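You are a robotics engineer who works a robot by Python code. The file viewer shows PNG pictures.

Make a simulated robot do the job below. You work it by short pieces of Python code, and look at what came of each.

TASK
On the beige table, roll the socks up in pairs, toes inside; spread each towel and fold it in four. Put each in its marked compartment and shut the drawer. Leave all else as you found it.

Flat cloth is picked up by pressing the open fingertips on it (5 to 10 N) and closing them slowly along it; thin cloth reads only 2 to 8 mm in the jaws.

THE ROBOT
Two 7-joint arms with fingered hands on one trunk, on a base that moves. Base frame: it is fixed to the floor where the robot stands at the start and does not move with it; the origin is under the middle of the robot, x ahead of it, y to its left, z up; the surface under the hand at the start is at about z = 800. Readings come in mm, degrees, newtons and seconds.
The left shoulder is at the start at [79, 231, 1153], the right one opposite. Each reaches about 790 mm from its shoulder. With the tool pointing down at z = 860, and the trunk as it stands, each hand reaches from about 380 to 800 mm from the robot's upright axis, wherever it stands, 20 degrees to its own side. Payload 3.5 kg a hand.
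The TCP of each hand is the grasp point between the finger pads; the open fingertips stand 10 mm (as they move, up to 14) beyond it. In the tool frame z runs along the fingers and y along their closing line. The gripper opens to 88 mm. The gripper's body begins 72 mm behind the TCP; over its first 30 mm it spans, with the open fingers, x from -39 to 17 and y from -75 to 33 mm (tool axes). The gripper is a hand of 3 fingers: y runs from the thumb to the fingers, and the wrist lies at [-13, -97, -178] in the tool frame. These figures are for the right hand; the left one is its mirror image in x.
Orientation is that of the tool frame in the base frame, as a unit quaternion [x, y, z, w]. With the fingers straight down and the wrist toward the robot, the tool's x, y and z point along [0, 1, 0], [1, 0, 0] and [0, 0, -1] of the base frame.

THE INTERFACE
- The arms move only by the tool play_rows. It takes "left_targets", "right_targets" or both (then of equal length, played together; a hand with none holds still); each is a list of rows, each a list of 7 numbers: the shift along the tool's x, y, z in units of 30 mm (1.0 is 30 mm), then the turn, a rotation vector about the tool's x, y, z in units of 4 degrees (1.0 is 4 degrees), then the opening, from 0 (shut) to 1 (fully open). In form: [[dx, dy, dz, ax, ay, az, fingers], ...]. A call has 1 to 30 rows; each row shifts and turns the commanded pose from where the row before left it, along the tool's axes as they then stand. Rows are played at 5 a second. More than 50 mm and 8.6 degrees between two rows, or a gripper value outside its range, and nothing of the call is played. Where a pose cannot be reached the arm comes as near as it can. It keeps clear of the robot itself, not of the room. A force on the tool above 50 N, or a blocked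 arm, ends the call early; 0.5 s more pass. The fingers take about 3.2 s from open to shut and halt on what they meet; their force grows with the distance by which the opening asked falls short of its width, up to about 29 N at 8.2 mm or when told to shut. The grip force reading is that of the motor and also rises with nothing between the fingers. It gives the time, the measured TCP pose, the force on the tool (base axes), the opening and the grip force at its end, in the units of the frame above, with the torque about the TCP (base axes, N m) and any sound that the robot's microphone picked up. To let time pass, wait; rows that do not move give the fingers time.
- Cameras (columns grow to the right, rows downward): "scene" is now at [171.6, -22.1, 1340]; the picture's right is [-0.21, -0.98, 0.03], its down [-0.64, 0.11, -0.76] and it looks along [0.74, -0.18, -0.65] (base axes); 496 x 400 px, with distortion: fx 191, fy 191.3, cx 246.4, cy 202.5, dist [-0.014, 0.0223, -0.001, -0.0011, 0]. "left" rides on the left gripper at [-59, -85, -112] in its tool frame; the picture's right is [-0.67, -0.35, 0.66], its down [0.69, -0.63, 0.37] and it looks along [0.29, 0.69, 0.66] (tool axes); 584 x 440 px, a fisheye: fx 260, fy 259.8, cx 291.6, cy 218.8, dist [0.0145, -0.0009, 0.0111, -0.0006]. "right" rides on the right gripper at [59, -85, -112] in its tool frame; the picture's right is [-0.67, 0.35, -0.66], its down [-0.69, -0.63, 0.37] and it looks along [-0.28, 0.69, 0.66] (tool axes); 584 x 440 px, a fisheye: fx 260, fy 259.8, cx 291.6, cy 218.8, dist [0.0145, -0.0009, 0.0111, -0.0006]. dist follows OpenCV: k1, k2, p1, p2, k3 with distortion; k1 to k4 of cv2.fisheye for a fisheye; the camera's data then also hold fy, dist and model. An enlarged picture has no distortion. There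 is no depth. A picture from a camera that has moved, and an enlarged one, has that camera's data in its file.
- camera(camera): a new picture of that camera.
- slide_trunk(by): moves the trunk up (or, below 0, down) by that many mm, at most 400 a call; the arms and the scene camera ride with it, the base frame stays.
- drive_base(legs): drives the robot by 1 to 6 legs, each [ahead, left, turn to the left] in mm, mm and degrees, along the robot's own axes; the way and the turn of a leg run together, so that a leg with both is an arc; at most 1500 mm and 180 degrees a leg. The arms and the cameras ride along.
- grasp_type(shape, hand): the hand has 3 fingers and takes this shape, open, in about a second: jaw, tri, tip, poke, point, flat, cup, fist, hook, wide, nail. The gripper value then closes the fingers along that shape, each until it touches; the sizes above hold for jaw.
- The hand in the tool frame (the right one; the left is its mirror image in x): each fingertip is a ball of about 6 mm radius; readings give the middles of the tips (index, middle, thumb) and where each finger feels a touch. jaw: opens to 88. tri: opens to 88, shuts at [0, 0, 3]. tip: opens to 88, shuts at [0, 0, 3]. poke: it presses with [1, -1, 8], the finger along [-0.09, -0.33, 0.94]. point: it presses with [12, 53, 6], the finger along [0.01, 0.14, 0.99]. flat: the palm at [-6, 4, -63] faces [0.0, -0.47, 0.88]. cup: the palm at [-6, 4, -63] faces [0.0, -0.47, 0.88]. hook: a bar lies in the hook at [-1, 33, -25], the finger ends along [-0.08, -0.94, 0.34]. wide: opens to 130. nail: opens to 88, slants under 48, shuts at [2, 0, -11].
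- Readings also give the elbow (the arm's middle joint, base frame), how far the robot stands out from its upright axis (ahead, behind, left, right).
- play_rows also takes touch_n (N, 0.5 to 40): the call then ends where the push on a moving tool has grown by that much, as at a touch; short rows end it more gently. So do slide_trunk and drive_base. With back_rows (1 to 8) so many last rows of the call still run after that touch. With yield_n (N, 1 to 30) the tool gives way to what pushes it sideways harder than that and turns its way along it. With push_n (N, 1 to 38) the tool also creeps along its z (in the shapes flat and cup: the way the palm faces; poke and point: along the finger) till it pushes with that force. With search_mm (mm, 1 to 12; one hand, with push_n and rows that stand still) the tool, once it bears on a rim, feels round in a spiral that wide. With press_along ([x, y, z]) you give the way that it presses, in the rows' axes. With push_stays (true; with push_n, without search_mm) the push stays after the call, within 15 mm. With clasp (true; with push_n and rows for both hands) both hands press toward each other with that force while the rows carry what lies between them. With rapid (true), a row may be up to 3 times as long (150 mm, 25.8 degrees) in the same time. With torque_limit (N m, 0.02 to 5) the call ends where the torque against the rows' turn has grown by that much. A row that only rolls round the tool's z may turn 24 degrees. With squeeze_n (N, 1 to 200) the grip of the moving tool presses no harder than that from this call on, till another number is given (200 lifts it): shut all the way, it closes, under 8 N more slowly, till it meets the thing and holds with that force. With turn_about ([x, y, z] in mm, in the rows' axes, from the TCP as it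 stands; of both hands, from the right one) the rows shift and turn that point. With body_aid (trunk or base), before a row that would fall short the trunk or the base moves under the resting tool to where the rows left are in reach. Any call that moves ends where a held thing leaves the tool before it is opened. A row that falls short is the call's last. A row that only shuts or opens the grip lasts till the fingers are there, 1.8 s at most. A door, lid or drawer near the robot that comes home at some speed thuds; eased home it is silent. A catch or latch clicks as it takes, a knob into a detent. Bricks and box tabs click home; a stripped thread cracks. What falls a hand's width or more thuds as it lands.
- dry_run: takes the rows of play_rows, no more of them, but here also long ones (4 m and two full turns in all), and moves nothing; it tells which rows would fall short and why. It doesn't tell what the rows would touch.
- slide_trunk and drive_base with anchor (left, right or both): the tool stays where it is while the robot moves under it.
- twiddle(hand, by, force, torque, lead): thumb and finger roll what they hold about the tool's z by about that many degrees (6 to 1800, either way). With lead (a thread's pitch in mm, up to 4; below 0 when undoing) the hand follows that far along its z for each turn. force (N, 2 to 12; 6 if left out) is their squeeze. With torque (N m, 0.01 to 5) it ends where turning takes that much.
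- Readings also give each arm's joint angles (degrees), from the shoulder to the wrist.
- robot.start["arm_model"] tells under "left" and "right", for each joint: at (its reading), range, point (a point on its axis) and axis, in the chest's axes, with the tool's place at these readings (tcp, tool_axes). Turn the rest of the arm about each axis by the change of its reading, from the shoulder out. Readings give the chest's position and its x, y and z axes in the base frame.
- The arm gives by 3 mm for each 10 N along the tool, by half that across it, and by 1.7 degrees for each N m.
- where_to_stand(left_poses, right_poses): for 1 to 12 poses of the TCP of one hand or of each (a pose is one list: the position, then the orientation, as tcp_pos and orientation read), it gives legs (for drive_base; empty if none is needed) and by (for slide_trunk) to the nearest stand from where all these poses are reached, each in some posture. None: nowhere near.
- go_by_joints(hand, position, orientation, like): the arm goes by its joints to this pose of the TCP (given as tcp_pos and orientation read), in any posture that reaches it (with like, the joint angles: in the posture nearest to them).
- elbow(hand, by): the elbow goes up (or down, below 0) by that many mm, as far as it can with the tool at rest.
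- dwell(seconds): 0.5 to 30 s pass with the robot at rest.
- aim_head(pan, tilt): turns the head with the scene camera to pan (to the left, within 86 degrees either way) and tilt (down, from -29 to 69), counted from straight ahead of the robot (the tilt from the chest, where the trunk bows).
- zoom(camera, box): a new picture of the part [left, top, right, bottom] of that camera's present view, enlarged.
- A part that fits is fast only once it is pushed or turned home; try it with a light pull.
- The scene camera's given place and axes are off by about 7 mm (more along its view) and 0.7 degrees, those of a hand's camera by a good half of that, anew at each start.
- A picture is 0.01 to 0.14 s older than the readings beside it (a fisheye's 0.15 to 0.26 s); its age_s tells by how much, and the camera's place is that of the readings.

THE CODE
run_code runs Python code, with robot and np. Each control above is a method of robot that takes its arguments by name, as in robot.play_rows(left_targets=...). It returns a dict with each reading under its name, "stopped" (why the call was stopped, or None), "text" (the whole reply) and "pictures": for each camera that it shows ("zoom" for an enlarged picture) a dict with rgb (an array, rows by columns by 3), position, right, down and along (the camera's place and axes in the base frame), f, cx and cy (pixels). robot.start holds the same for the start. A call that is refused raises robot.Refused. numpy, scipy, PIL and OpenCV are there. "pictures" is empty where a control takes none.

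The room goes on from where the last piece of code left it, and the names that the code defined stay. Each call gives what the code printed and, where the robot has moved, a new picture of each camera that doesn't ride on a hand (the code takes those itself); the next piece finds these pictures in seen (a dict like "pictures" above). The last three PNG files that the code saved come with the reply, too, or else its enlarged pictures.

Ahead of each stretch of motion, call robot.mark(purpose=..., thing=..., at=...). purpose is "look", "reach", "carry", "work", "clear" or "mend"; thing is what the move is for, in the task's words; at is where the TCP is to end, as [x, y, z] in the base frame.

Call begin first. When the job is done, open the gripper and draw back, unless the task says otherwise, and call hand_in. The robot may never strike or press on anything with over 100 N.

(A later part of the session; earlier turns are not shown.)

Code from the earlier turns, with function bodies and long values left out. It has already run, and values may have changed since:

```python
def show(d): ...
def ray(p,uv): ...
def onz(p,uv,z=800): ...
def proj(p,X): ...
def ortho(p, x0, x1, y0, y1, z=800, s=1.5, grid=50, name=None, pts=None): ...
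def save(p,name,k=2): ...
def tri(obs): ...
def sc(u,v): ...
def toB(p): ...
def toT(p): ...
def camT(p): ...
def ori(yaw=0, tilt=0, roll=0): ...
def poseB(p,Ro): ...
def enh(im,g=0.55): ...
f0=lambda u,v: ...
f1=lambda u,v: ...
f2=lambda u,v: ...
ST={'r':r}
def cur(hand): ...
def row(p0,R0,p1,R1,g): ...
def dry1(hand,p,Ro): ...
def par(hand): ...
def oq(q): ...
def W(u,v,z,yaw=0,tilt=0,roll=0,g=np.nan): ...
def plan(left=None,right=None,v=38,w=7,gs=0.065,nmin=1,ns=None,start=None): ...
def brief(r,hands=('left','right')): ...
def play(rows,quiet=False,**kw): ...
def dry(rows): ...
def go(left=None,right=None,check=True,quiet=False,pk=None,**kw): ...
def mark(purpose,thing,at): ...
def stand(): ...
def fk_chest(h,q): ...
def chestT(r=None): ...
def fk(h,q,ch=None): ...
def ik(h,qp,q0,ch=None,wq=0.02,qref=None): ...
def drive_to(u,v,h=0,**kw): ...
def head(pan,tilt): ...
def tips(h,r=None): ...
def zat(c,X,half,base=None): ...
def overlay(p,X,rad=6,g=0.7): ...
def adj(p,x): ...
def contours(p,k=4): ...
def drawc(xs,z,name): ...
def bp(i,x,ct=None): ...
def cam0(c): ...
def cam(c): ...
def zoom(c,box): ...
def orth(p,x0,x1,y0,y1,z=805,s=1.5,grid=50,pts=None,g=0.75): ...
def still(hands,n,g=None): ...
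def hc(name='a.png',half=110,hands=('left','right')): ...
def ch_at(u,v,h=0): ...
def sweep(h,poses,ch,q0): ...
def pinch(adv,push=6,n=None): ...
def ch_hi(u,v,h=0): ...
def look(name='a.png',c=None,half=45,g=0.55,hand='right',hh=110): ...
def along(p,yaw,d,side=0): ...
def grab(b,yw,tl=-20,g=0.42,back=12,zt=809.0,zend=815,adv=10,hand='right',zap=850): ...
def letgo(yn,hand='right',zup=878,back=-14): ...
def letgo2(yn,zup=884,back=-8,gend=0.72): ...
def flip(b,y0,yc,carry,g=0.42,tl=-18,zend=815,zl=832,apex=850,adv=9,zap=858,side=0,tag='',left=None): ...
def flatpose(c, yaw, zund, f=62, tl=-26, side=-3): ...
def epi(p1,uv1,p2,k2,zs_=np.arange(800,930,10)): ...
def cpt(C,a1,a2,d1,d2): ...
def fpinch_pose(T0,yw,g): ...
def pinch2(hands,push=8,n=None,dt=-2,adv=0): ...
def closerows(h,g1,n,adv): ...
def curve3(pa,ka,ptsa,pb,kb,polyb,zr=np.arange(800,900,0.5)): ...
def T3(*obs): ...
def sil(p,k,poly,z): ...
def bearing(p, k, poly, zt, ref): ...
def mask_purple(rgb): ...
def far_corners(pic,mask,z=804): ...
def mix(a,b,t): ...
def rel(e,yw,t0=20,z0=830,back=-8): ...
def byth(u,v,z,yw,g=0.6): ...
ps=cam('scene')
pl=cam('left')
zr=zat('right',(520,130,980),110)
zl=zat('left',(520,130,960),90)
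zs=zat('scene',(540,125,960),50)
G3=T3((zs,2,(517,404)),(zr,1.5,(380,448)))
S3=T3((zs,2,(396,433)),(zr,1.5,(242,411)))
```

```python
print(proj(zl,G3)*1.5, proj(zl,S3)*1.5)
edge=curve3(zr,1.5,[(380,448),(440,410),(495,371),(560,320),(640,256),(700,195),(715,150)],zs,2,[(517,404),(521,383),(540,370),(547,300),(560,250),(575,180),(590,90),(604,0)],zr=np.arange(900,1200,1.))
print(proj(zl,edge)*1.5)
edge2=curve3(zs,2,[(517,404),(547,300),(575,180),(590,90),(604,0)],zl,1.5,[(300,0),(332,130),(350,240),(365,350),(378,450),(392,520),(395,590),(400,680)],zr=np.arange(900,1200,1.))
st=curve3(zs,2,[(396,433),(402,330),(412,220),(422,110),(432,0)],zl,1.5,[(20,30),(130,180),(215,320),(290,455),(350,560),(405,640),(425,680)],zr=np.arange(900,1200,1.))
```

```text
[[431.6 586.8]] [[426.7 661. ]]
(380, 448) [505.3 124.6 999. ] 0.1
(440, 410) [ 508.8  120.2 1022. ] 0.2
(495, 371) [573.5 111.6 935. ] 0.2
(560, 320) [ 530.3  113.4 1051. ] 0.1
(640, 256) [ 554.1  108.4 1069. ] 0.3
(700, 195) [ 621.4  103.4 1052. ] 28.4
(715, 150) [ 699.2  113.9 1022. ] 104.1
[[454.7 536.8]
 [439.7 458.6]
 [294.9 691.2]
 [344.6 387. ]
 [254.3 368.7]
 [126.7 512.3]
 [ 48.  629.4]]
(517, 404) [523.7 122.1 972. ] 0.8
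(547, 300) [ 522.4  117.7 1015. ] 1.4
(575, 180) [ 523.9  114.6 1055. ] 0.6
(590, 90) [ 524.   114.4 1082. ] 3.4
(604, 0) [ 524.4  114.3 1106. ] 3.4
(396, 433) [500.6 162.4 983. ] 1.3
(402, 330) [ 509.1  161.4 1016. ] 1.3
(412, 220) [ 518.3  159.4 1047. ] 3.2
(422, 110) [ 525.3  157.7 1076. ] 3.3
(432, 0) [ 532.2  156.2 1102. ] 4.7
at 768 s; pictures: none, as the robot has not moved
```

```python
for w in [W(540,100,1205,14,-35,-40),W(540,100,1205,0,-20,-40),W(540,60,1205,-10,-20,-40),W(560,60,1200,-20,-30,-30),W(540,60,1200,-25,-35,-45),W(540,40,1200,-25,-35,-60)]:
    ok,t=dry(plan(right=[w])); print(w[:6],ok,t[:300].replace('\n',' | '))
print(ST['r'].keys())
print(ST['r']['right_joints'] if 'right_joints' in ST['r'] else None)
print([ (j['range']) for j in robot.start['arm_model']['right']['joints']] if 'joints' in robot.start['arm_model']['right'] else robot.start['arm_model']['right'])
zt=zat('scene',(540,115,1130),45); save(enh(zt['rgb'],.7),'z.png',2)
```

```text
[ 540.  100. 1205.   14.  -35.  -40.] True every row is in reach
[ 540.  100. 1205.    0.  -20.  -40.] True every row is in reach
[ 540.   60. 1205.  -10.  -20.  -40.] True every row is in reach
[ 560.   60. 1200.  -20.  -30.  -30.] True every row is in reach
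[ 540.   60. 1200.  -25.  -35.  -45.] True every row is in reach
[ 540.   40. 1200.  -25.  -35.  -60.] True every row is in reach
dict_keys(['stopped', 'text', 'clock', 'left_tcp_pos', 'left_orientation', 'left_ft_force', 'left_moment', 'left_width', 'left_grasp_force', 'left_shape', 'left_fingertips', 'left_joint angles', 'left_elbow', 'right_tcp_pos', 'right_orientation', 'right_ft_force', 'right_moment', 'right_width', 'right_grasp_force', 'right_shape', 'right_fingertips', 'right_joint angles', 'right_elbow', "left joints allow a turn about the tool's z of", 'trunk travel left (down, up)', 'robot x, y, heading', 'stands out', 'chest position', 'chest axes', 'head pan, tilt', 'pictures'])
None
{'at': [14.1, 142.81, -38.6, 144.16, 24.76, -17.32, 116.03], 'range': [[-66.0, 170.0], [-23.0, 147.0], [-147.0, 147.0], [2.0, 144.0], [-164.0, 164.0], [-164.0, 164.0], [-172.0, 172.0]], 'point': [[36.6, -171.6, 1.0], [41.5, -238.8, 1.7], [28.4, -293.8, 72.2], [23.5, -434.7, 231.5], [99.7, -433.5, 173.2], [222.8, -387.2, 30.0], [262.6, -387.4, -7.9]], 'axis': [[-0.001, -0.955, 0.2967], [-0.9692, -0.0721, -0.2353], [-0.1442, -0.6087, 0.7802], [0.4488, 0.6625, 0.5998], [0.6333, 0.2377, -0.7365], [0.8983, 0.3822, 0.2167], [0.7241, -0.0022, -0.6897]], 'slides': [False, False, False, False, False, False, False], 'tcp': [347.3, -375.1, -129.7], 'tool_axes': [[-0.0014, 1.0, -0.0047], [0.9866, 0.0021, 0.1632], [0.1632, -0.0044, -0.9866]]}
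at 770 s; pictures: scene, z.png
```

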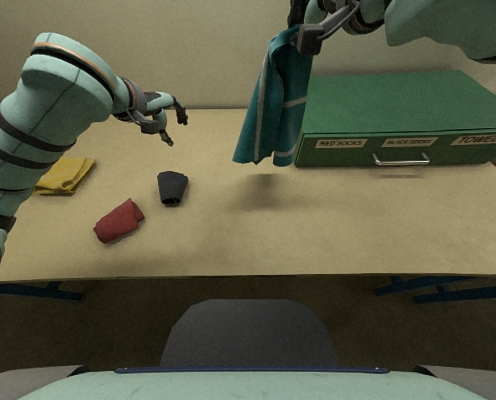

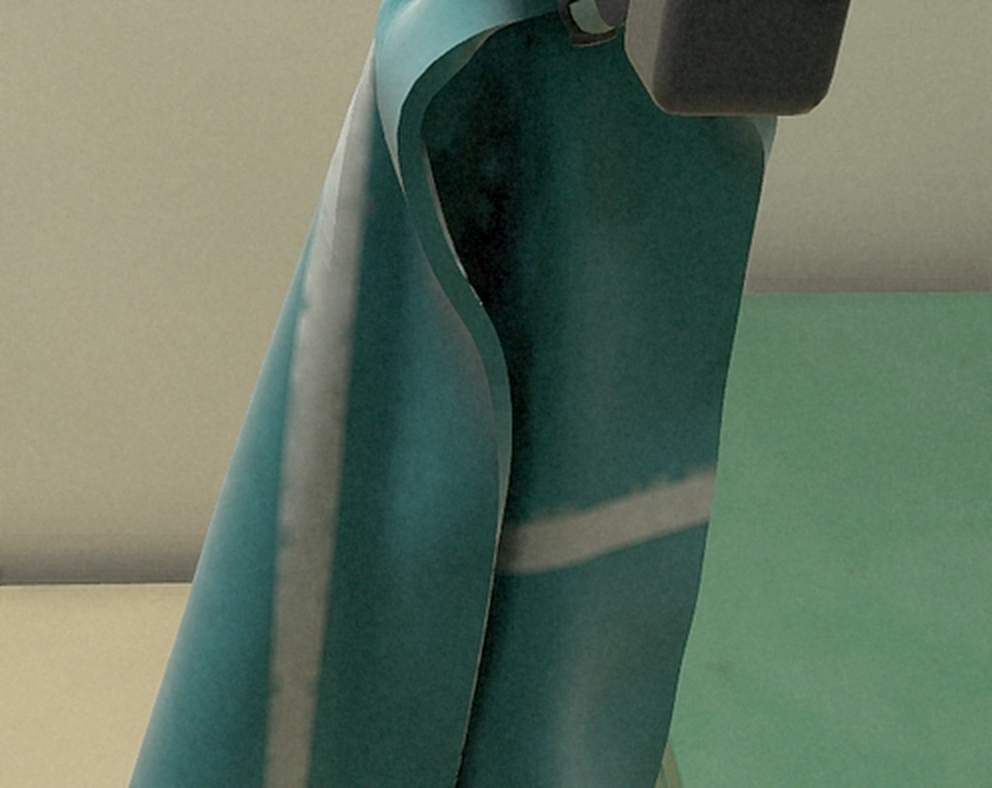

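```python
mark('work','teal towel: turn its free edge to the left hand',(530,50,1205))
r=go(right=[W(530,50,1208,-8,-25,-48)],w=6)
ps=cam('scene'); save(ps,'s.png',2)
zs=zat('scene',(540,70,1030),80); save(enh(zs['rgb'],.7),'z.png',2)
zl=zat('left',(520,80,980),90); save(enh(zl['rgb'],.7),'l.png',1.5)
```

```text
t=772.2 stop=None
 right [ 530.4   50.8 1209.    -8.   -24.7  -48. ] F=[0.4 1.5 0. ] w=5.3 gf=29.4 el=[ 328. -130. 1324.]
  | right joints allow a turn about the tool's z of: [70.0, -110.0]
at 774 s; pictures: scene, s.png, z.png, l.png
```

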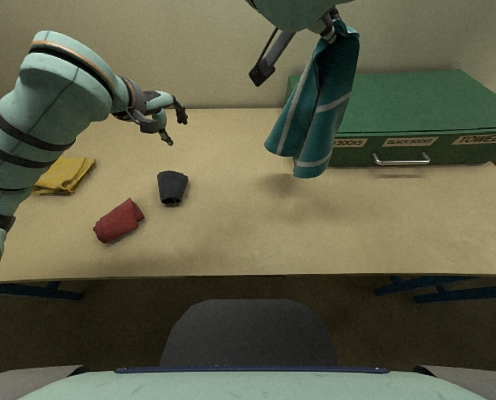

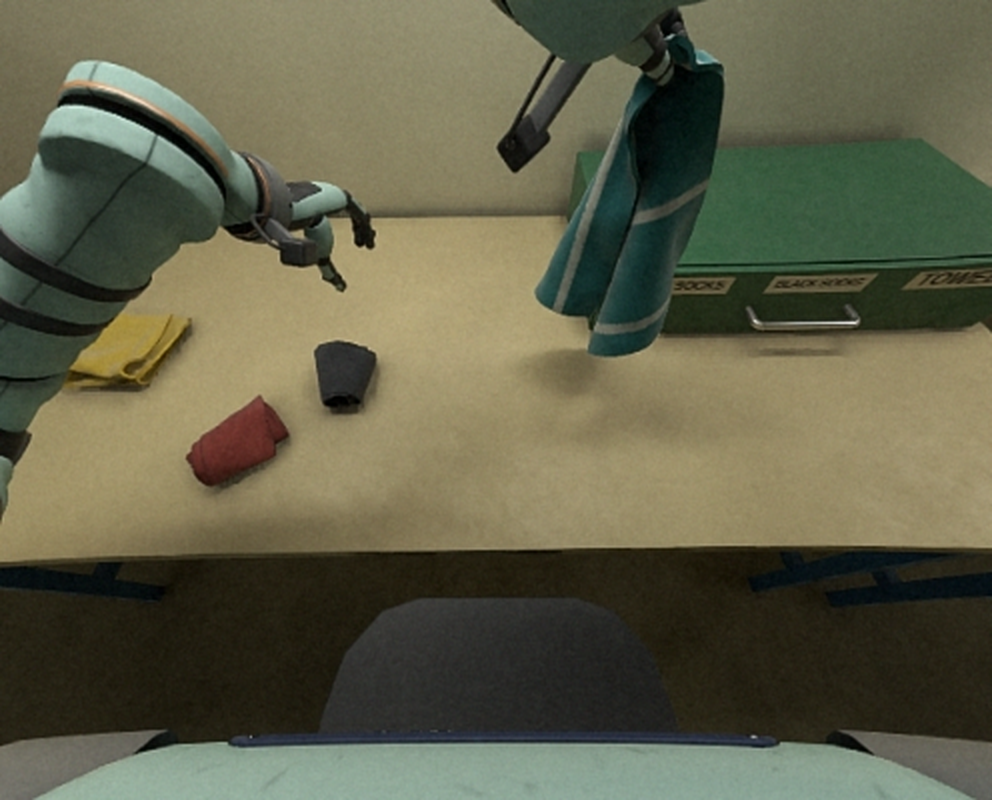

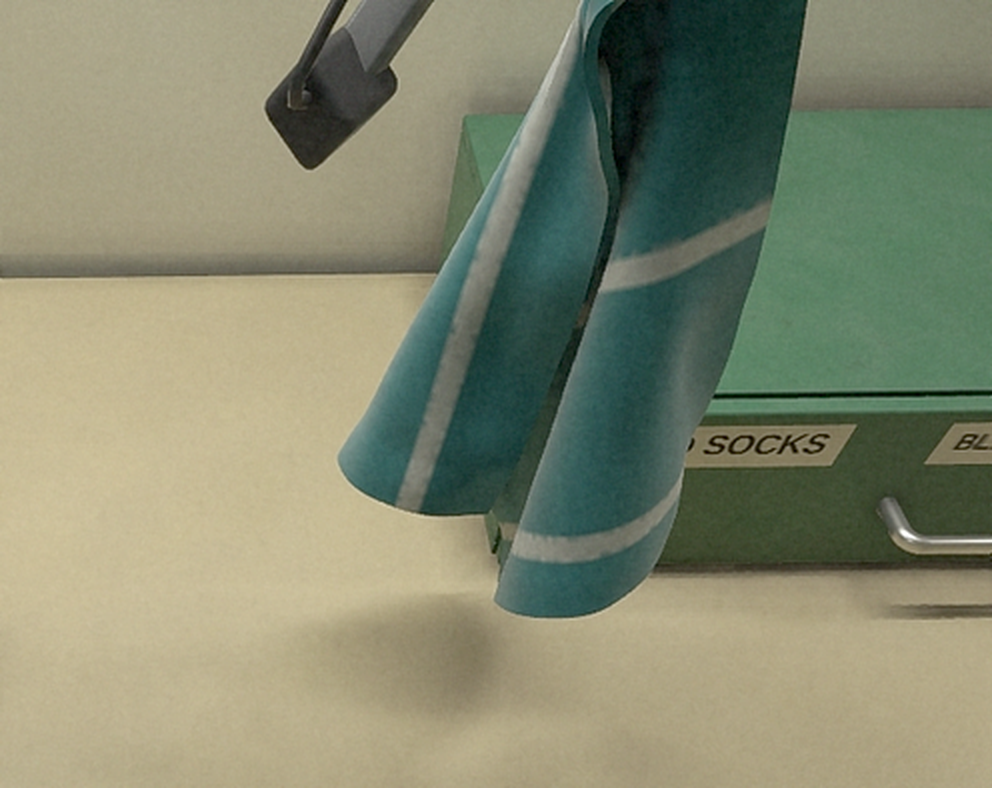

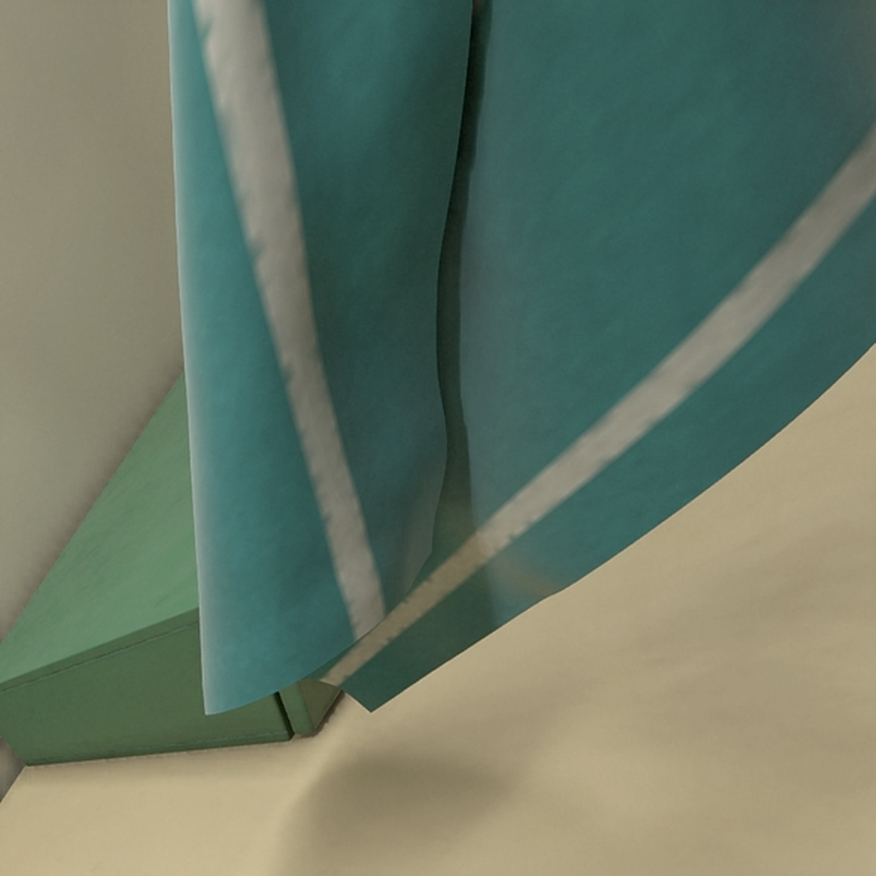

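```python
zr=zat('right',(520,80,1050),150); save(enh(zr['rgb'],.7),'r.png',1.5)
zl=zat('left',(520,80,1030),130); save(enh(zl['rgb'],.7),'l.png',1.5)
print(zr['position'],zl['position'])
```

```text
[ 421.9  155.7 1209.9] [ 423.1  324.2 1130. ]
at 776 s; pictures: r.png, l.png
```

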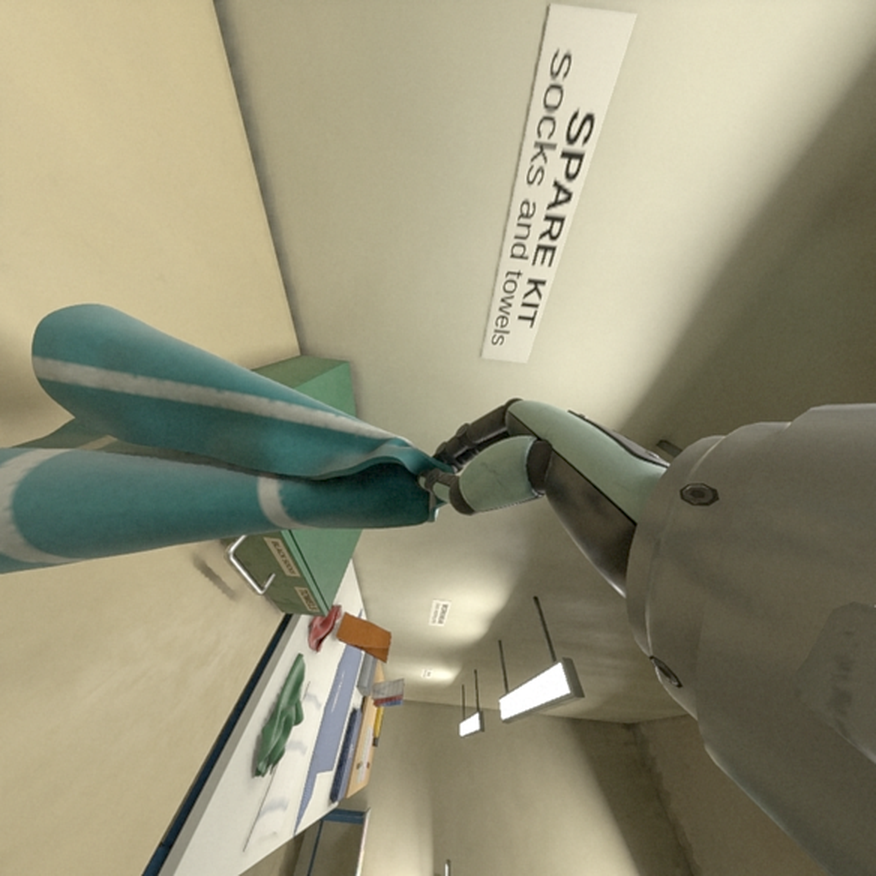

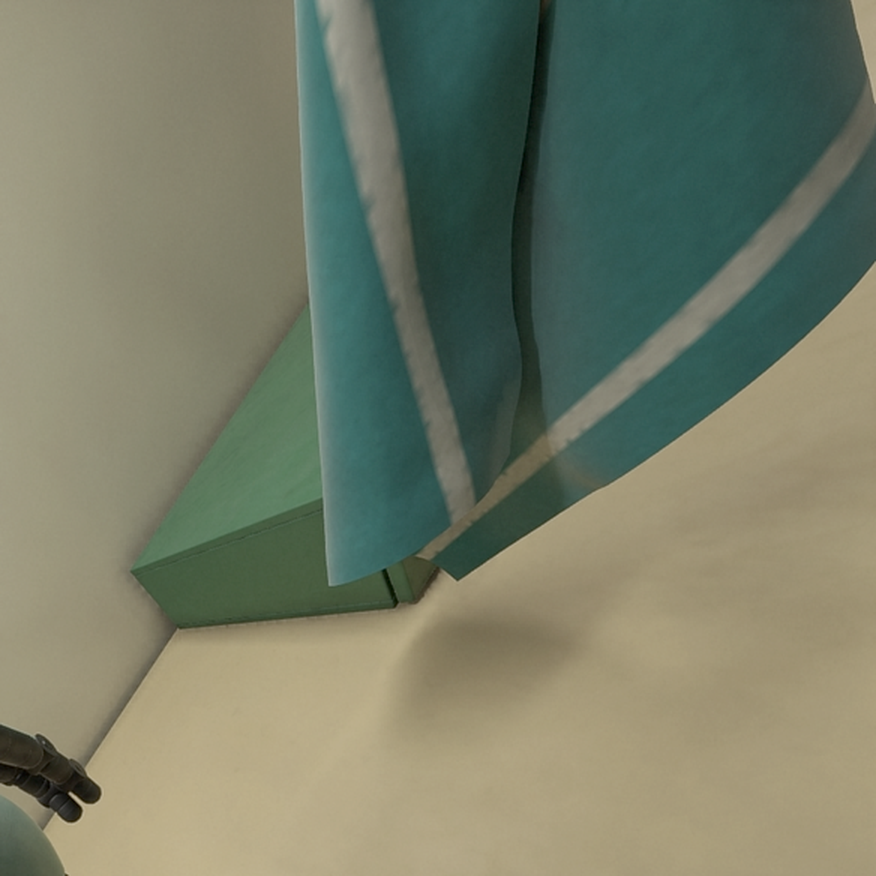

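```python
zr=zat('right',(530,75,1020),75); save(enh(zr['rgb'],.6),'r.png',1.5)
print('stripe end'); S3=T3((zs,2,(408,511)),(zl,1.5,(464,517)))
print('G3'); G3=T3((zs,2,(488,513)),(zl,1.5,(508,462)))
print('G4'); T3((zs,2,(494,552)),(zl,1.5,(457,581)))
print(proj(zr,S3)*1.5,proj(zr,G3)*1.5)
edge2=curve3(zs,2,[(488,513),(520,440),(555,360),(590,280),(612,200),(600,110),(592,50)],zl,1.5,[(560,-120),(540,0),(530,100),(515,200),(513,280),(521,360),(518,410),(508,462)],zr=np.arange(900,1200,1.))
print(proj(zr,edge2)*1.5)
```

```text
stripe end
[537.7 102.3 958.1] [0.3 0.3]
G3
[539.4  58.6 952.2] [1.2 1.2]
G4
[590.3  31.2 857.2] [9.4 9.4]
[[ 61.6 616.4]] [[150.2 715.3]]
(488, 513) [538.1  59.1 955. ] 0.8
(520, 440) [ 532.8   55.2 1008. ] 0.4
(555, 360) [ 531.7   50.3 1053. ] 0.9
(590, 280) [ 522.8   49.3 1096. ] 1.1
(612, 200) [ 534.9   45.7 1121. ] 75.1
(600, 110) [ 549.8   54.8 1146. ] 183.2
(592, 50) [ 560.8   60.  1161. ] 250.9
[[151.4 716.5]
 [262.7 743.5]
 [369.6 765.2]
 [453.1 791.3]
 [531.2 785.1]
 [597.  755.3]
 [634.9 737. ]]
at 776 s; pictures: r.png
```

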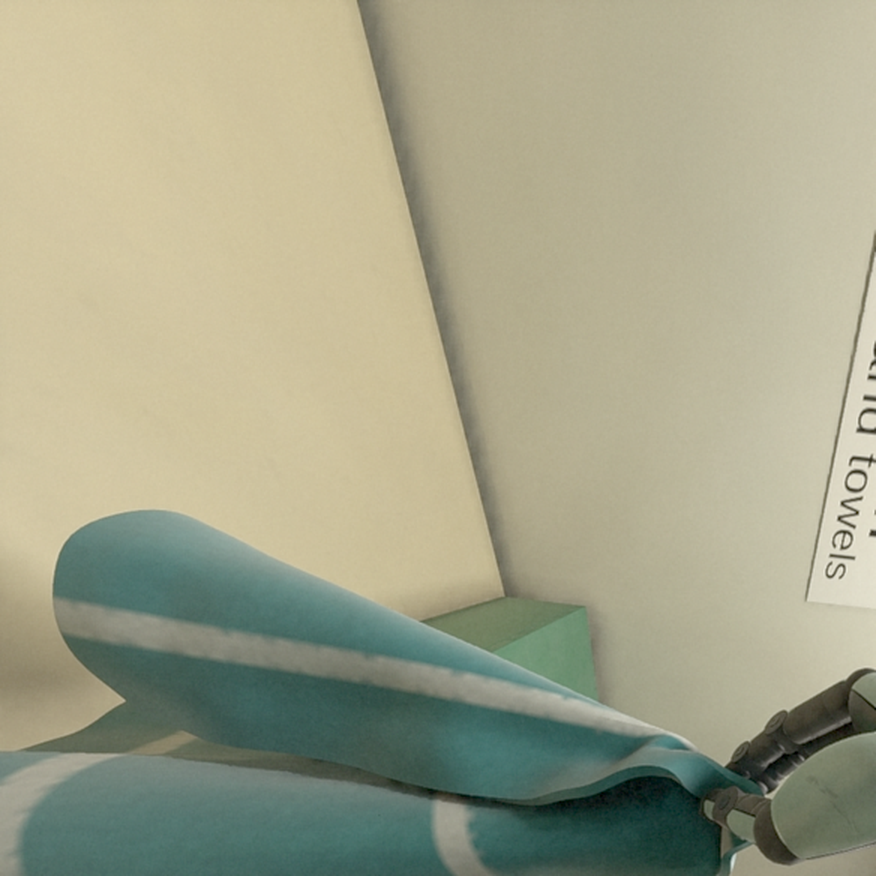

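```python
def hs(T,Y,back=0,roll=-88,tilt=0,g=np.nan,side=0):
    w=W(*T,Y,tilt,roll,g); Rm=oq(w); w[:3]+=Rm.apply([0,side,-back]); return w
Rw=W(565,160,1215,-22,-25,-12)
for Y in (35,45,55,65):
    L=[W(520,340,1080,10,-5,-45,0.55),hs((560,195,1150),Y,85,g=0.5)]
    ok,t=dry(plan(right=[mix(par('right'),Rw,0.5),Rw],left=L)); print(Y,ok,t[:300])
    L2=L+[hs((560,195,1150),Y,0),hs((545,195,985),Y,0,roll=-80)]
    ok,t=dry(plan(right=[mix(par('right'),Rw,0.5),Rw,Rw,Rw],left=L2,v=45)); print(Y,ok,t[:400])
```

```text
35 True every row is in reach
35 True every row is in reach
45 False left hand would fall short: row 15, 16 (row 15: the arm would meet the robot's body; short by 16.0 mm and 6.0 degrees; another posture of the arm reaches the last pose; with body_aid the robot looks for a place from which the rows are in reach)
45 False left hand would fall short: row 10, 11 (row 10: joint 4 at its end (1 is at the shoulder); short by 24.0 mm and 10.0 degrees; another posture of the arm reaches the last pose; with body_aid the robot looks for a place from which the rows are in reach)
55 False left hand would fall short: row 13, 14, 15, 16 (row 13: joint 4 at its end (1 is at the shoulder); short by 11.0 mm and 4.0 degrees; another posture of the arm reaches the last pose; with body_aid the robot looks for a place from which the rows are in reach)
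55 False left hand would fall short: row 9, 10, 11, 12 (row 9: joint 4 at its end (1 is at the shoulder); short by 12.0 mm and 6.0 degrees; another posture of the arm reaches the last pose; with body_aid the robot looks for a place from which the rows are in reach)
65 False left hand would fall short: row 13, 14, 15, 16, 17 (row 13: joint 4 at its end (1 is at the shoulder); short by 13.0 mm and 6.0 degrees; another posture of the arm reaches the last pose; with body_aid the robot looks for a place from which the rows are in reach)
65 False left hand would fall short: row 9, 10, 11, 12, 13 (row 9: joint 4 at its end (1 is at the shoulder); short by 13.0 mm and 7.0 degrees; another posture of the arm reaches the last pose; with body_aid the robot looks for a place from which the rows are in reach)
at 776 s; pictures: scene
```

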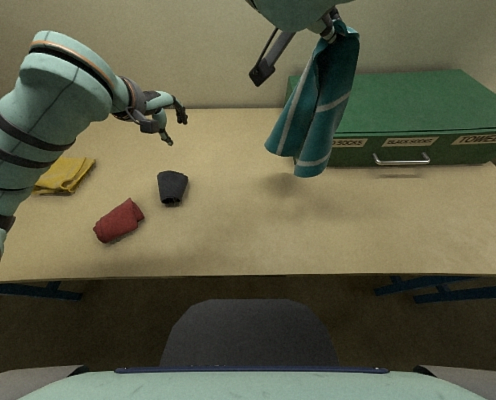

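```python
Rw=W(615,125,1215,-22,-25,-12)
for Y in (45,55,65):
    L=[W(545,315,1080,10,-5,-45,0.55),hs((610,160,1150),Y,80,g=0.5)]
    L2=L+[hs((610,160,1150),Y,0),hs((595,160,985),Y,0,roll=-80)]
    ok,t=dry(plan(right=[mix(par('right'),Rw,0.5),Rw,Rw,Rw],left=L2,v=45)); print(Y,ok,t[:400])
```

```text
45 True every row is in reach
55 True every row is in reach
65 True every row is in reach
at 776 s; pictures: scene
```

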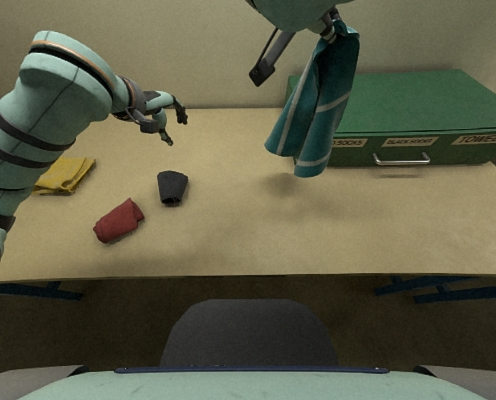

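```python
Y=55
mark('reach','teal towel edge',(610,160,1150))
r=go(right=[mix(par('right'),Rw,0.6),Rw],left=[W(540,320,1070,10,-5,-45,0.55),hs((605,165,1140),Y,85,g=0.5)])
ps=cam('scene'); save(ps,'s.png',2)
zs=zat('scene',(610,140,1080),60); save(enh(zs['rgb'],.7),'z.png',2)
pl=cam('left'); save(enh(pl['rgb'],.7),'l.png',1.5)
```

```text
t=780.1 stop=None
 left [ 536.   212.6 1143.1   59.     4.1  -87.5] F=[-1.4  1.9  2.6] w=43.1 gf=0.1 el=[307. 413. 916.]
 right [ 614.9  123.4 1213.9  -21.6  -25.   -12.1] F=[-0.  -0.5  0.5] w=4.4 gf=28.5 el=[ 358.  -69. 1298.]
  | left joints allow a turn about the tool's z of: [290.0, -30.0]
  | right joints allow a turn about the tool's z of: [50.0, -130.0]
at 782 s; pictures: scene, s.png, z.png, l.png
```

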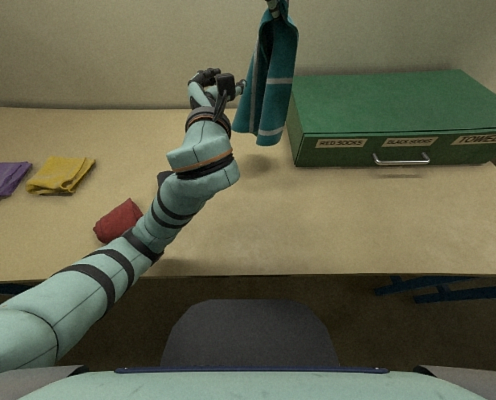

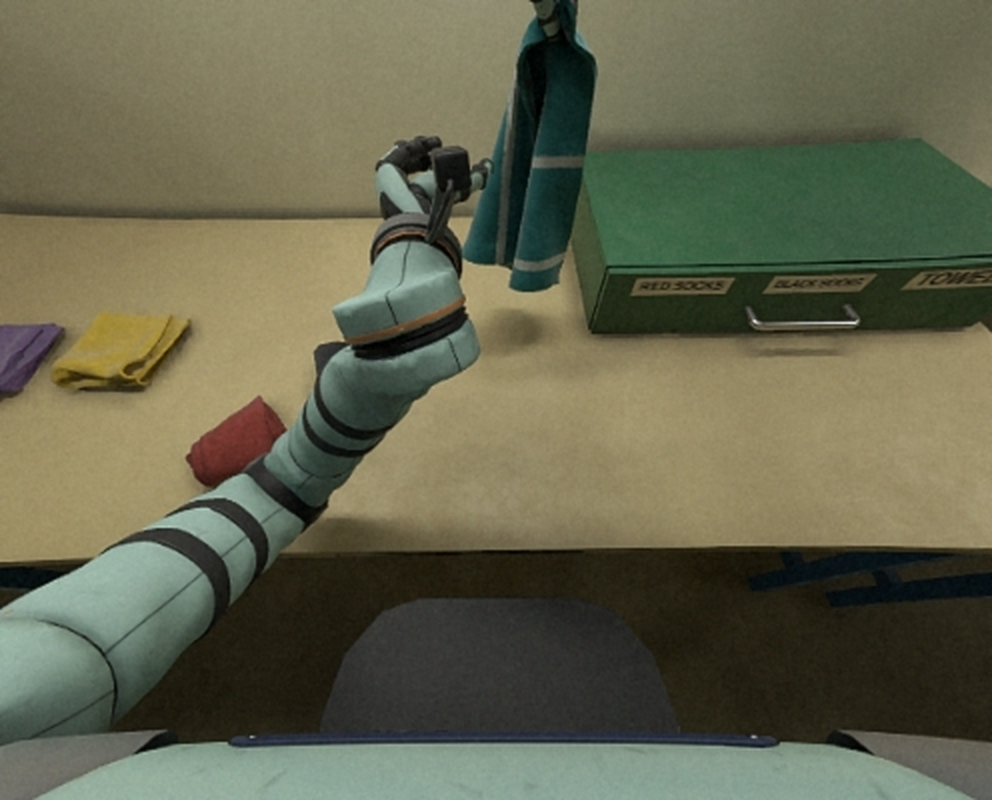

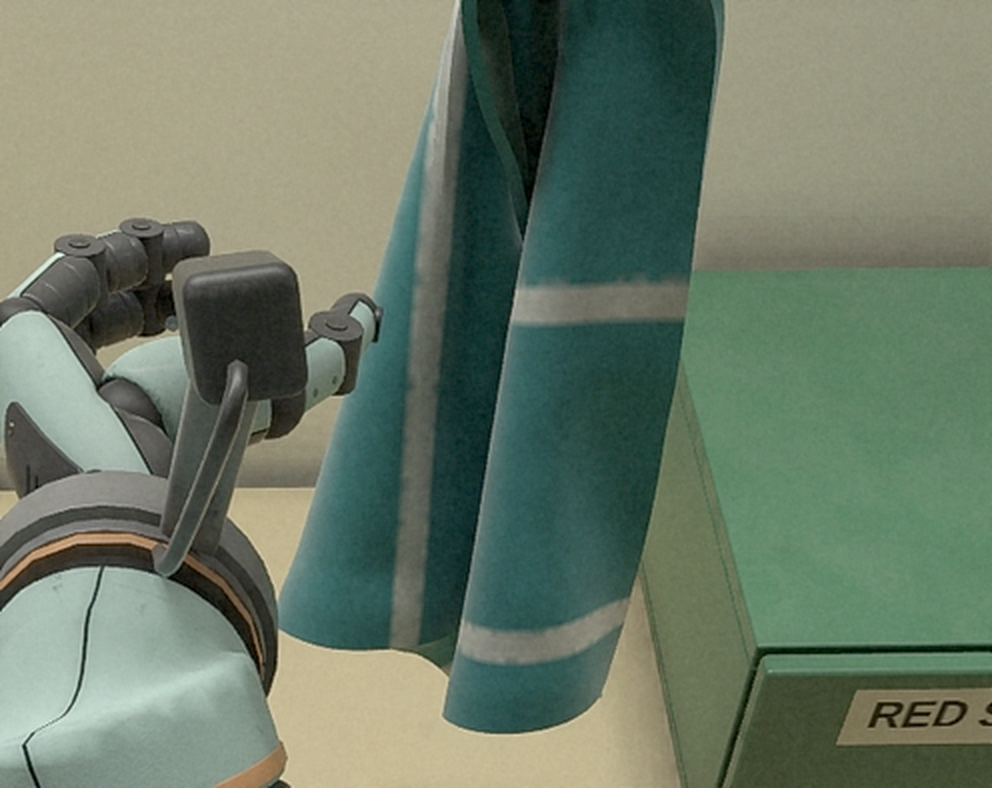

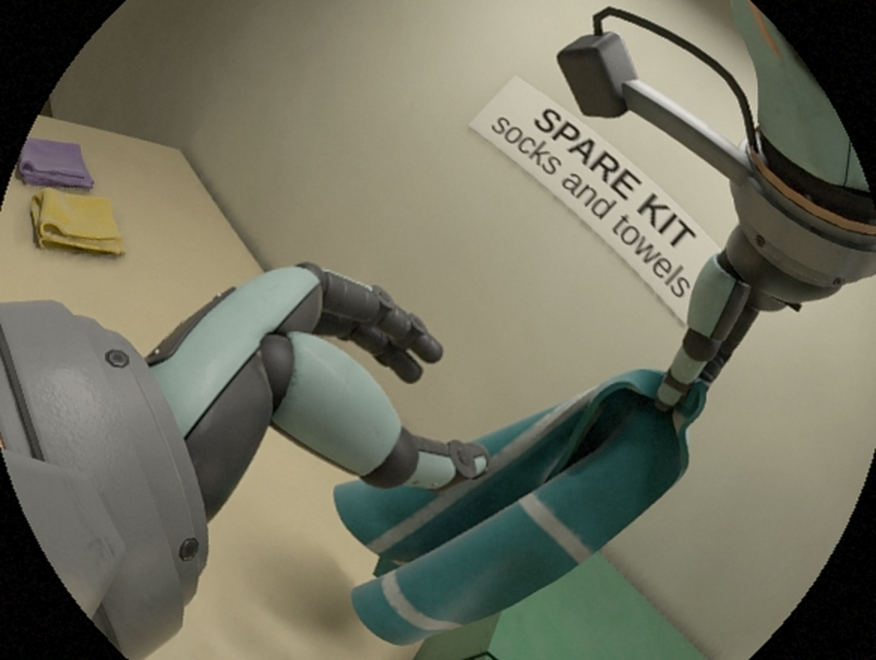

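```python
zs=zat('scene',(615,135,1160),35); save(enh(zs['rgb'],.6),'z.png',2)
zl=zat('left',(615,135,1160),60); save(enh(zl['rgb'],.6),'l.png',1.5)
zr=zat('right',(615,135,1160),70); save(enh(zr['rgb'],.6),'r.png',1.5)
print(ST['r']['left_joint angles'])
```

```text
[50.8, 9.0, -32.3, 130.0, 5.2, -113.7, 161.5]
at 782 s; pictures: z.png, l.png, r.png
```

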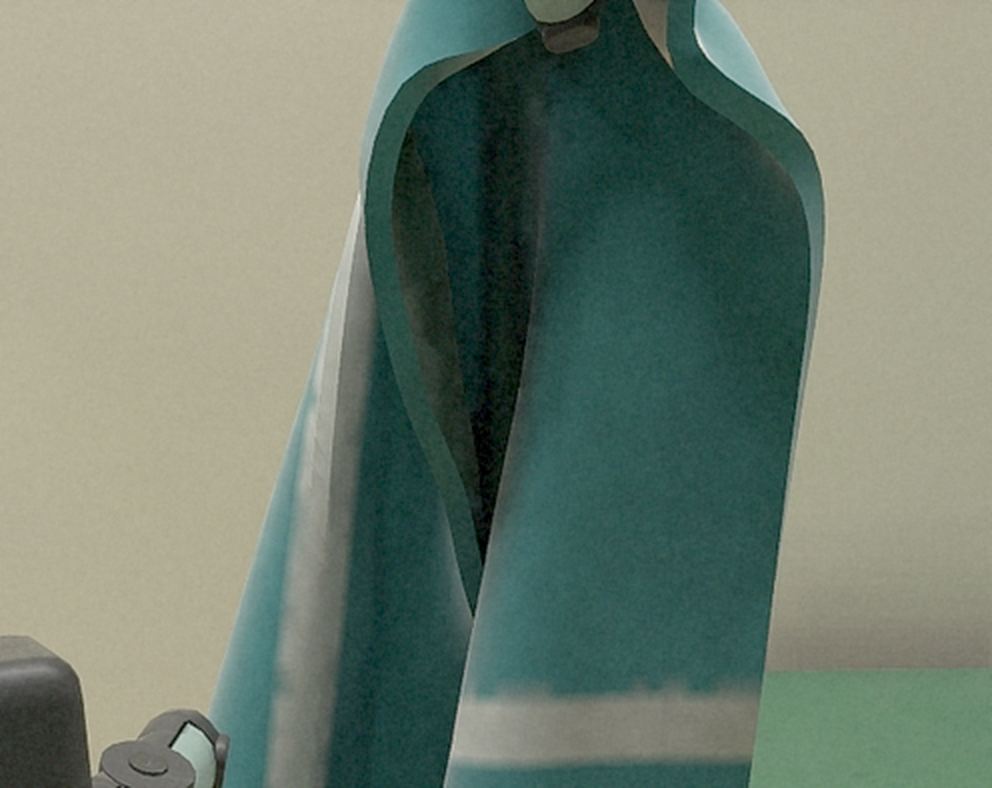

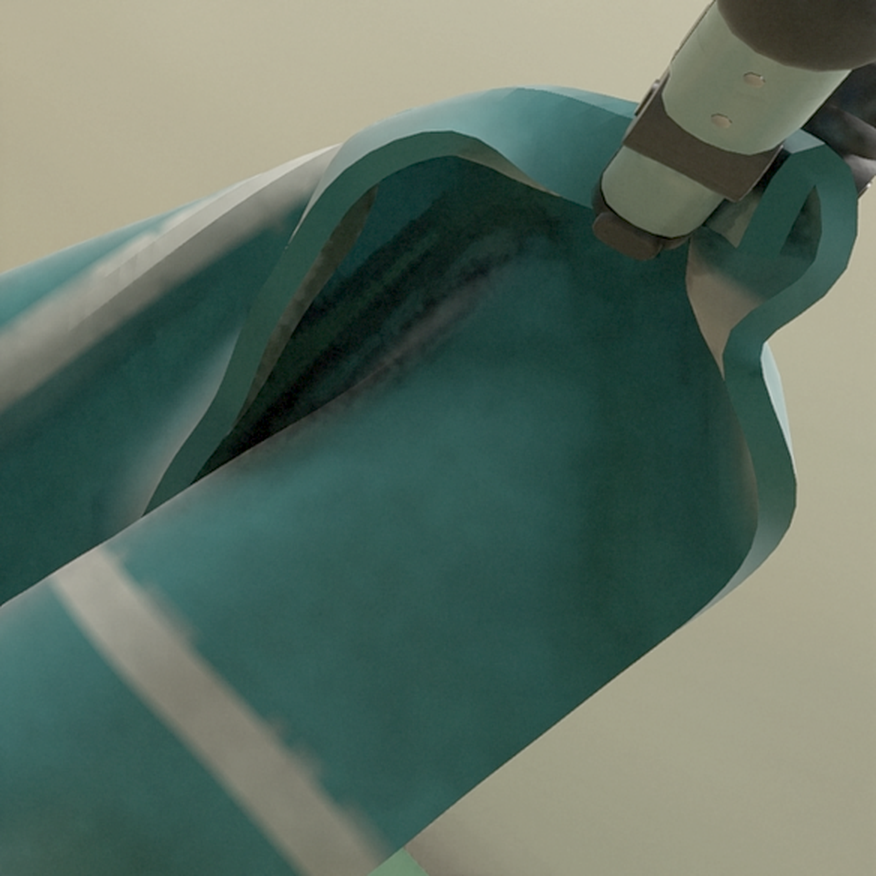

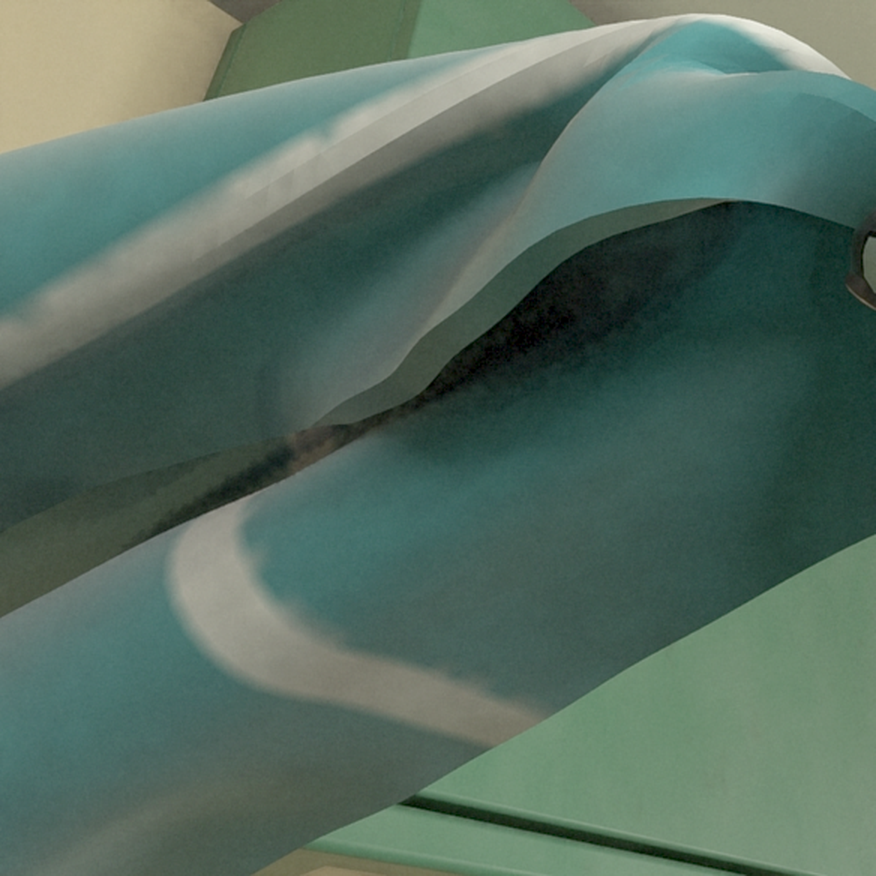

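```python
pe=[(450,68),(405,100),(380,170),(380,250),(395,340),(425,430),(455,500),(475,590)]
edge=curve3(zs,2,pe,zr,1.5,[(850,222),(740,200),(650,208),(570,238),(500,295),(430,350),(400,388),(320,424),(200,460),(0,528)],zr=np.arange(1050,1230,.5))
print((proj(zl,edge)*1.5).round())
st=curve3(zs,2,[(352,230),(340,350),(322,500),(305,700)],zr,1.5,[(680,25),(560,65),(420,130),(280,205),(140,280),(0,360)],zr=np.arange(1050,1230,.5))
print((proj(zl,st)*1.5).round())
T3((zs,2,(458,730)),(zl,1.5,(75,560)))
T3((zs,2,(758,720)),(zl,1.5,(360,880)),(zr,1.5,(515,735)))
```

```text
(450, 68) [ 613.   146.4 1201.5] 0.8
(405, 100) [ 610.6  153.2 1198.5] 5.6
(380, 170) [ 607.8  156.8 1191. ] 5.2
(380, 250) [ 608.1  156.2 1181. ] 3.0
(395, 340) [ 608.7  153.1 1169. ] 3.6
(425, 430) [ 611.5  147.  1155.5] 1.6
(455, 500) [ 615.8  140.6 1143.5] 3.0
(475, 590) [ 620.4  135.3 1127.5] 1.3
[[525. 152.]
 [475. 135.]
 [417. 154.]
 [366. 199.]
 [319. 264.]
 [281. 341.]
 [253. 406.]
 [204. 475.]]
(352, 230) [ 634.5  159.2 1175.5] 0.2
(340, 350) [ 634.5  160.6 1159. ] 3.0
(322, 500) [ 630.6  163.2 1138. ] 1.4
(305, 700) [ 627.6  165.5 1106. ] 1.4
[[316. 164.]
 [236. 219.]
 [134. 289.]
 [ -6. 393.]]
[ 622.6  136.2 1100.4] [2. 2.]
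[ 594.    85.7 1114.7] [2.3 3.1 1.1]
at 782 s; pictures: none, as the robot has not moved
```

```python
def showtips(w,h='left'):
    Rm=oq(w); hw=(w[6]*88+12)/2; s=-1 if h=='left' else 1
    return (w[:3]+Rm.apply([[5*s,hw,2.5],[-9*s,hw,3],[0,-hw,2]])).round(1)
for Y,ro in [(66,-92),(62,-92),(66,-88),(60,-88)]:
    L=[W(588,164,1172,Y,0,ro,0.36),W(634,156,1173,Y,0,ro,0.36)]
    ok,t=dry(plan(left=L,v=20)); print(Y,ro,ok,t[:250]); print(showtips(L[0])[2],showtips(L[1]))
```

```text
66 -92 True every row is in reach
[ 580.9  143.2 1172.1] [[ 645.   175.  1178.1]
 [ 645.9  174.6 1164.1]
 [ 626.9  135.2 1173.1]]
62 -92 True every row is in reach
[ 579.5  143.8 1172.1] [[ 646.3  174.2 1178.1]
 [ 647.2  173.7 1164.1]
 [ 625.5  135.8 1173.1]]
66 -88 True every row is in reach
[ 580.9  143.2 1171.9] [[ 645.3  174.9 1177.9]
 [ 645.3  174.9 1163.9]
 [ 626.9  135.2 1172.9]]
60 -88 True every row is in reach
[ 578.8  144.1 1171.9] [[ 647.2  173.6 1177.9]
 [ 647.2  173.6 1163.9]
 [ 624.8  136.1 1172.9]]
at 782 s; pictures: scene
```

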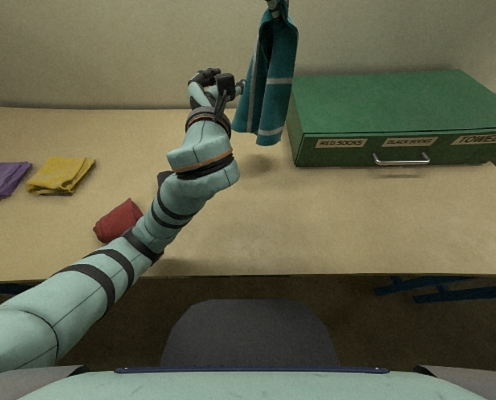

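```python
Y,ro=64,-92
r=go(left=[W(560,177,1163,62,2,-90,0.4),W(588,164,1172,Y,0,ro,0.36),W(634,159,1173,Y,0,ro,0.36)],v=[20,16,10],pk=dict(touch_n=12))
zs=zat('scene',(615,135,1140),45); save(enh(zs['rgb'],.6),'z.png',2)
hc('a.png',80)
```

```text
t=787.5 stop=None
 left [ 633.4  158.5 1173.8 -120.1  176.1  -87.5] F=[-4.3  1.8  3. ] w=32.8 gf=0.1 el=[349. 361. 978.]
  | left joints allow a turn about the tool's z of: [220.0, -20.0]
at 787 s; pictures: scene, z.png, a.png
```

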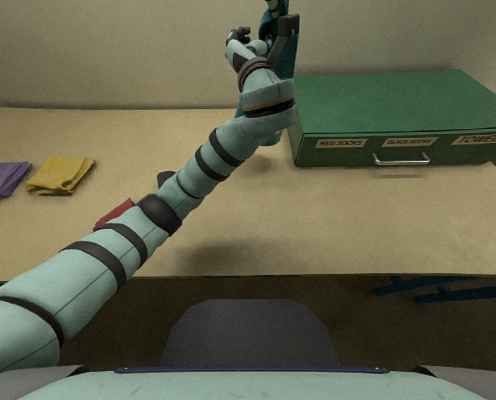

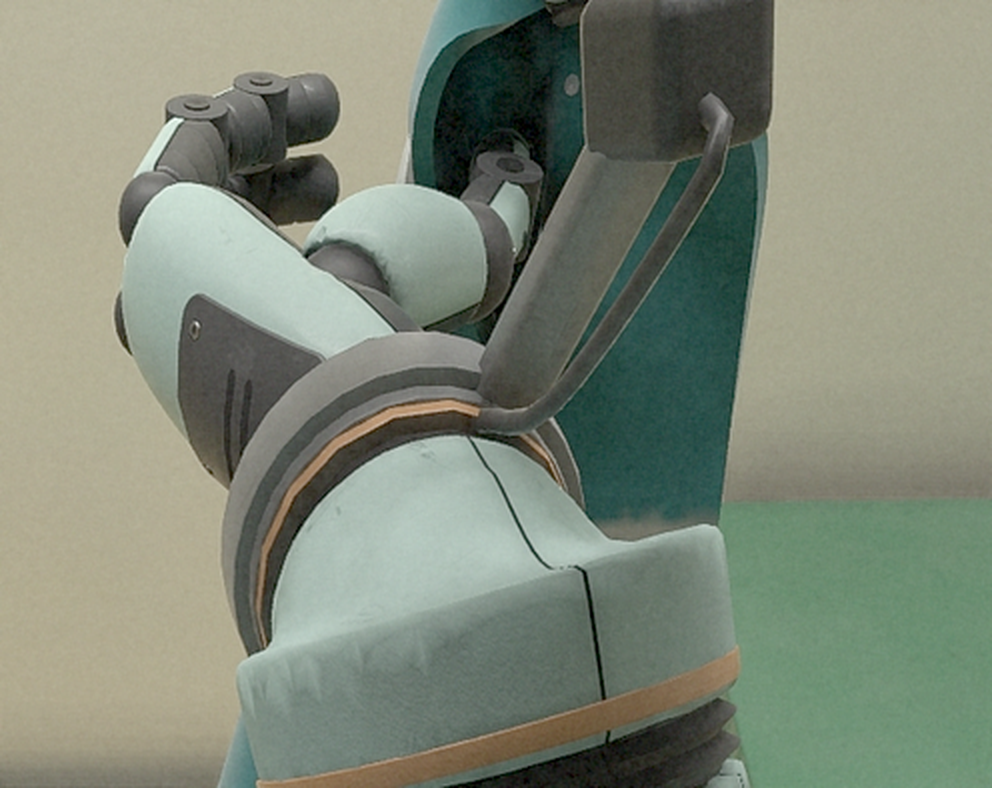

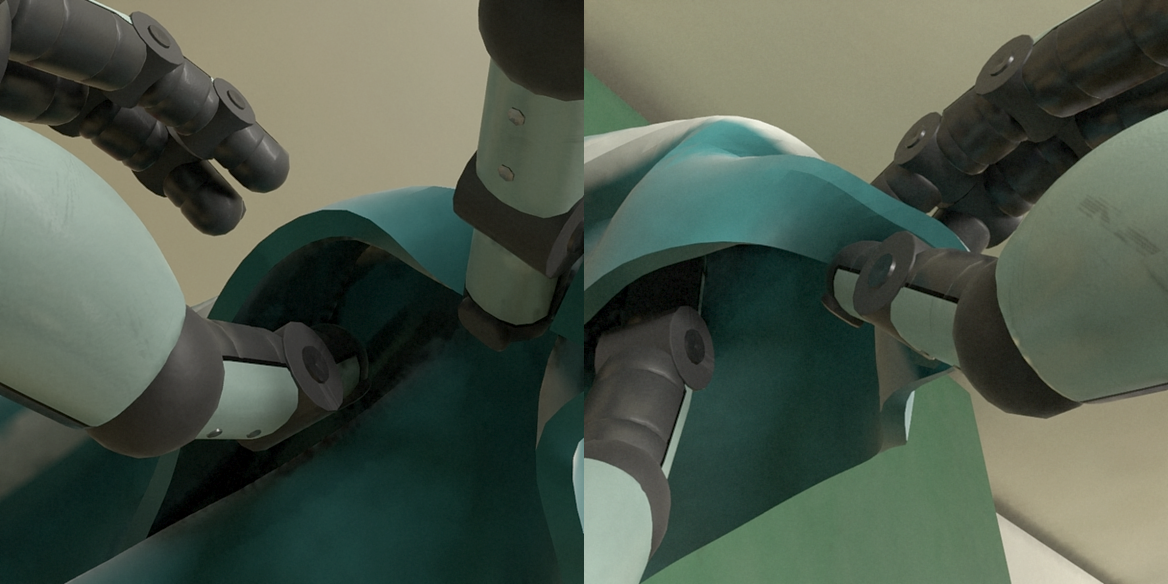

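```python
st0={'left':W(634,159,1173,64,0,-92,0.36)}
L=[W(638,156,1160,64,0,-90,0.16),W(641,156,1120,62,0,-87,0.15),W(636,163,1045,58,0,-80,0.15)]
mark('work','teal towel: slide down its edge to the corner',(630,168,1000))
r=go(left=L,start=st0,v=[10,14,16],gs=0.07)
zs=zat('scene',(615,150,1060),60); save(enh(zs['rgb'],.6),'z.png',2)
zl=zat('left',(630,160,1030),90); save(enh(zl['rgb'],.6),'l.png',1.5)
zr=zat('right',(630,160,1030),60); save(enh(zr['rgb'],.6),'r.png',1.5)
```

```text
t=790.3 stop=stopped in row 11 (left hand): the held thing left the tool; the commanded pose is now the measured one
 left [ 636.5  162.8 1045.9   57.4   -0.7  -80.5] F=[-1.6  1.3  4.3] w=12.1 gf=0.0 el=[322. 405. 932.]
  | left joints allow a turn about the tool's z of: [310.0, -30.0]
  | stopped in row 11 (left hand): the held thing left the tool; the commanded pose is now the measured one
at 792 s; pictures: scene, z.png, l.png, r.png
```

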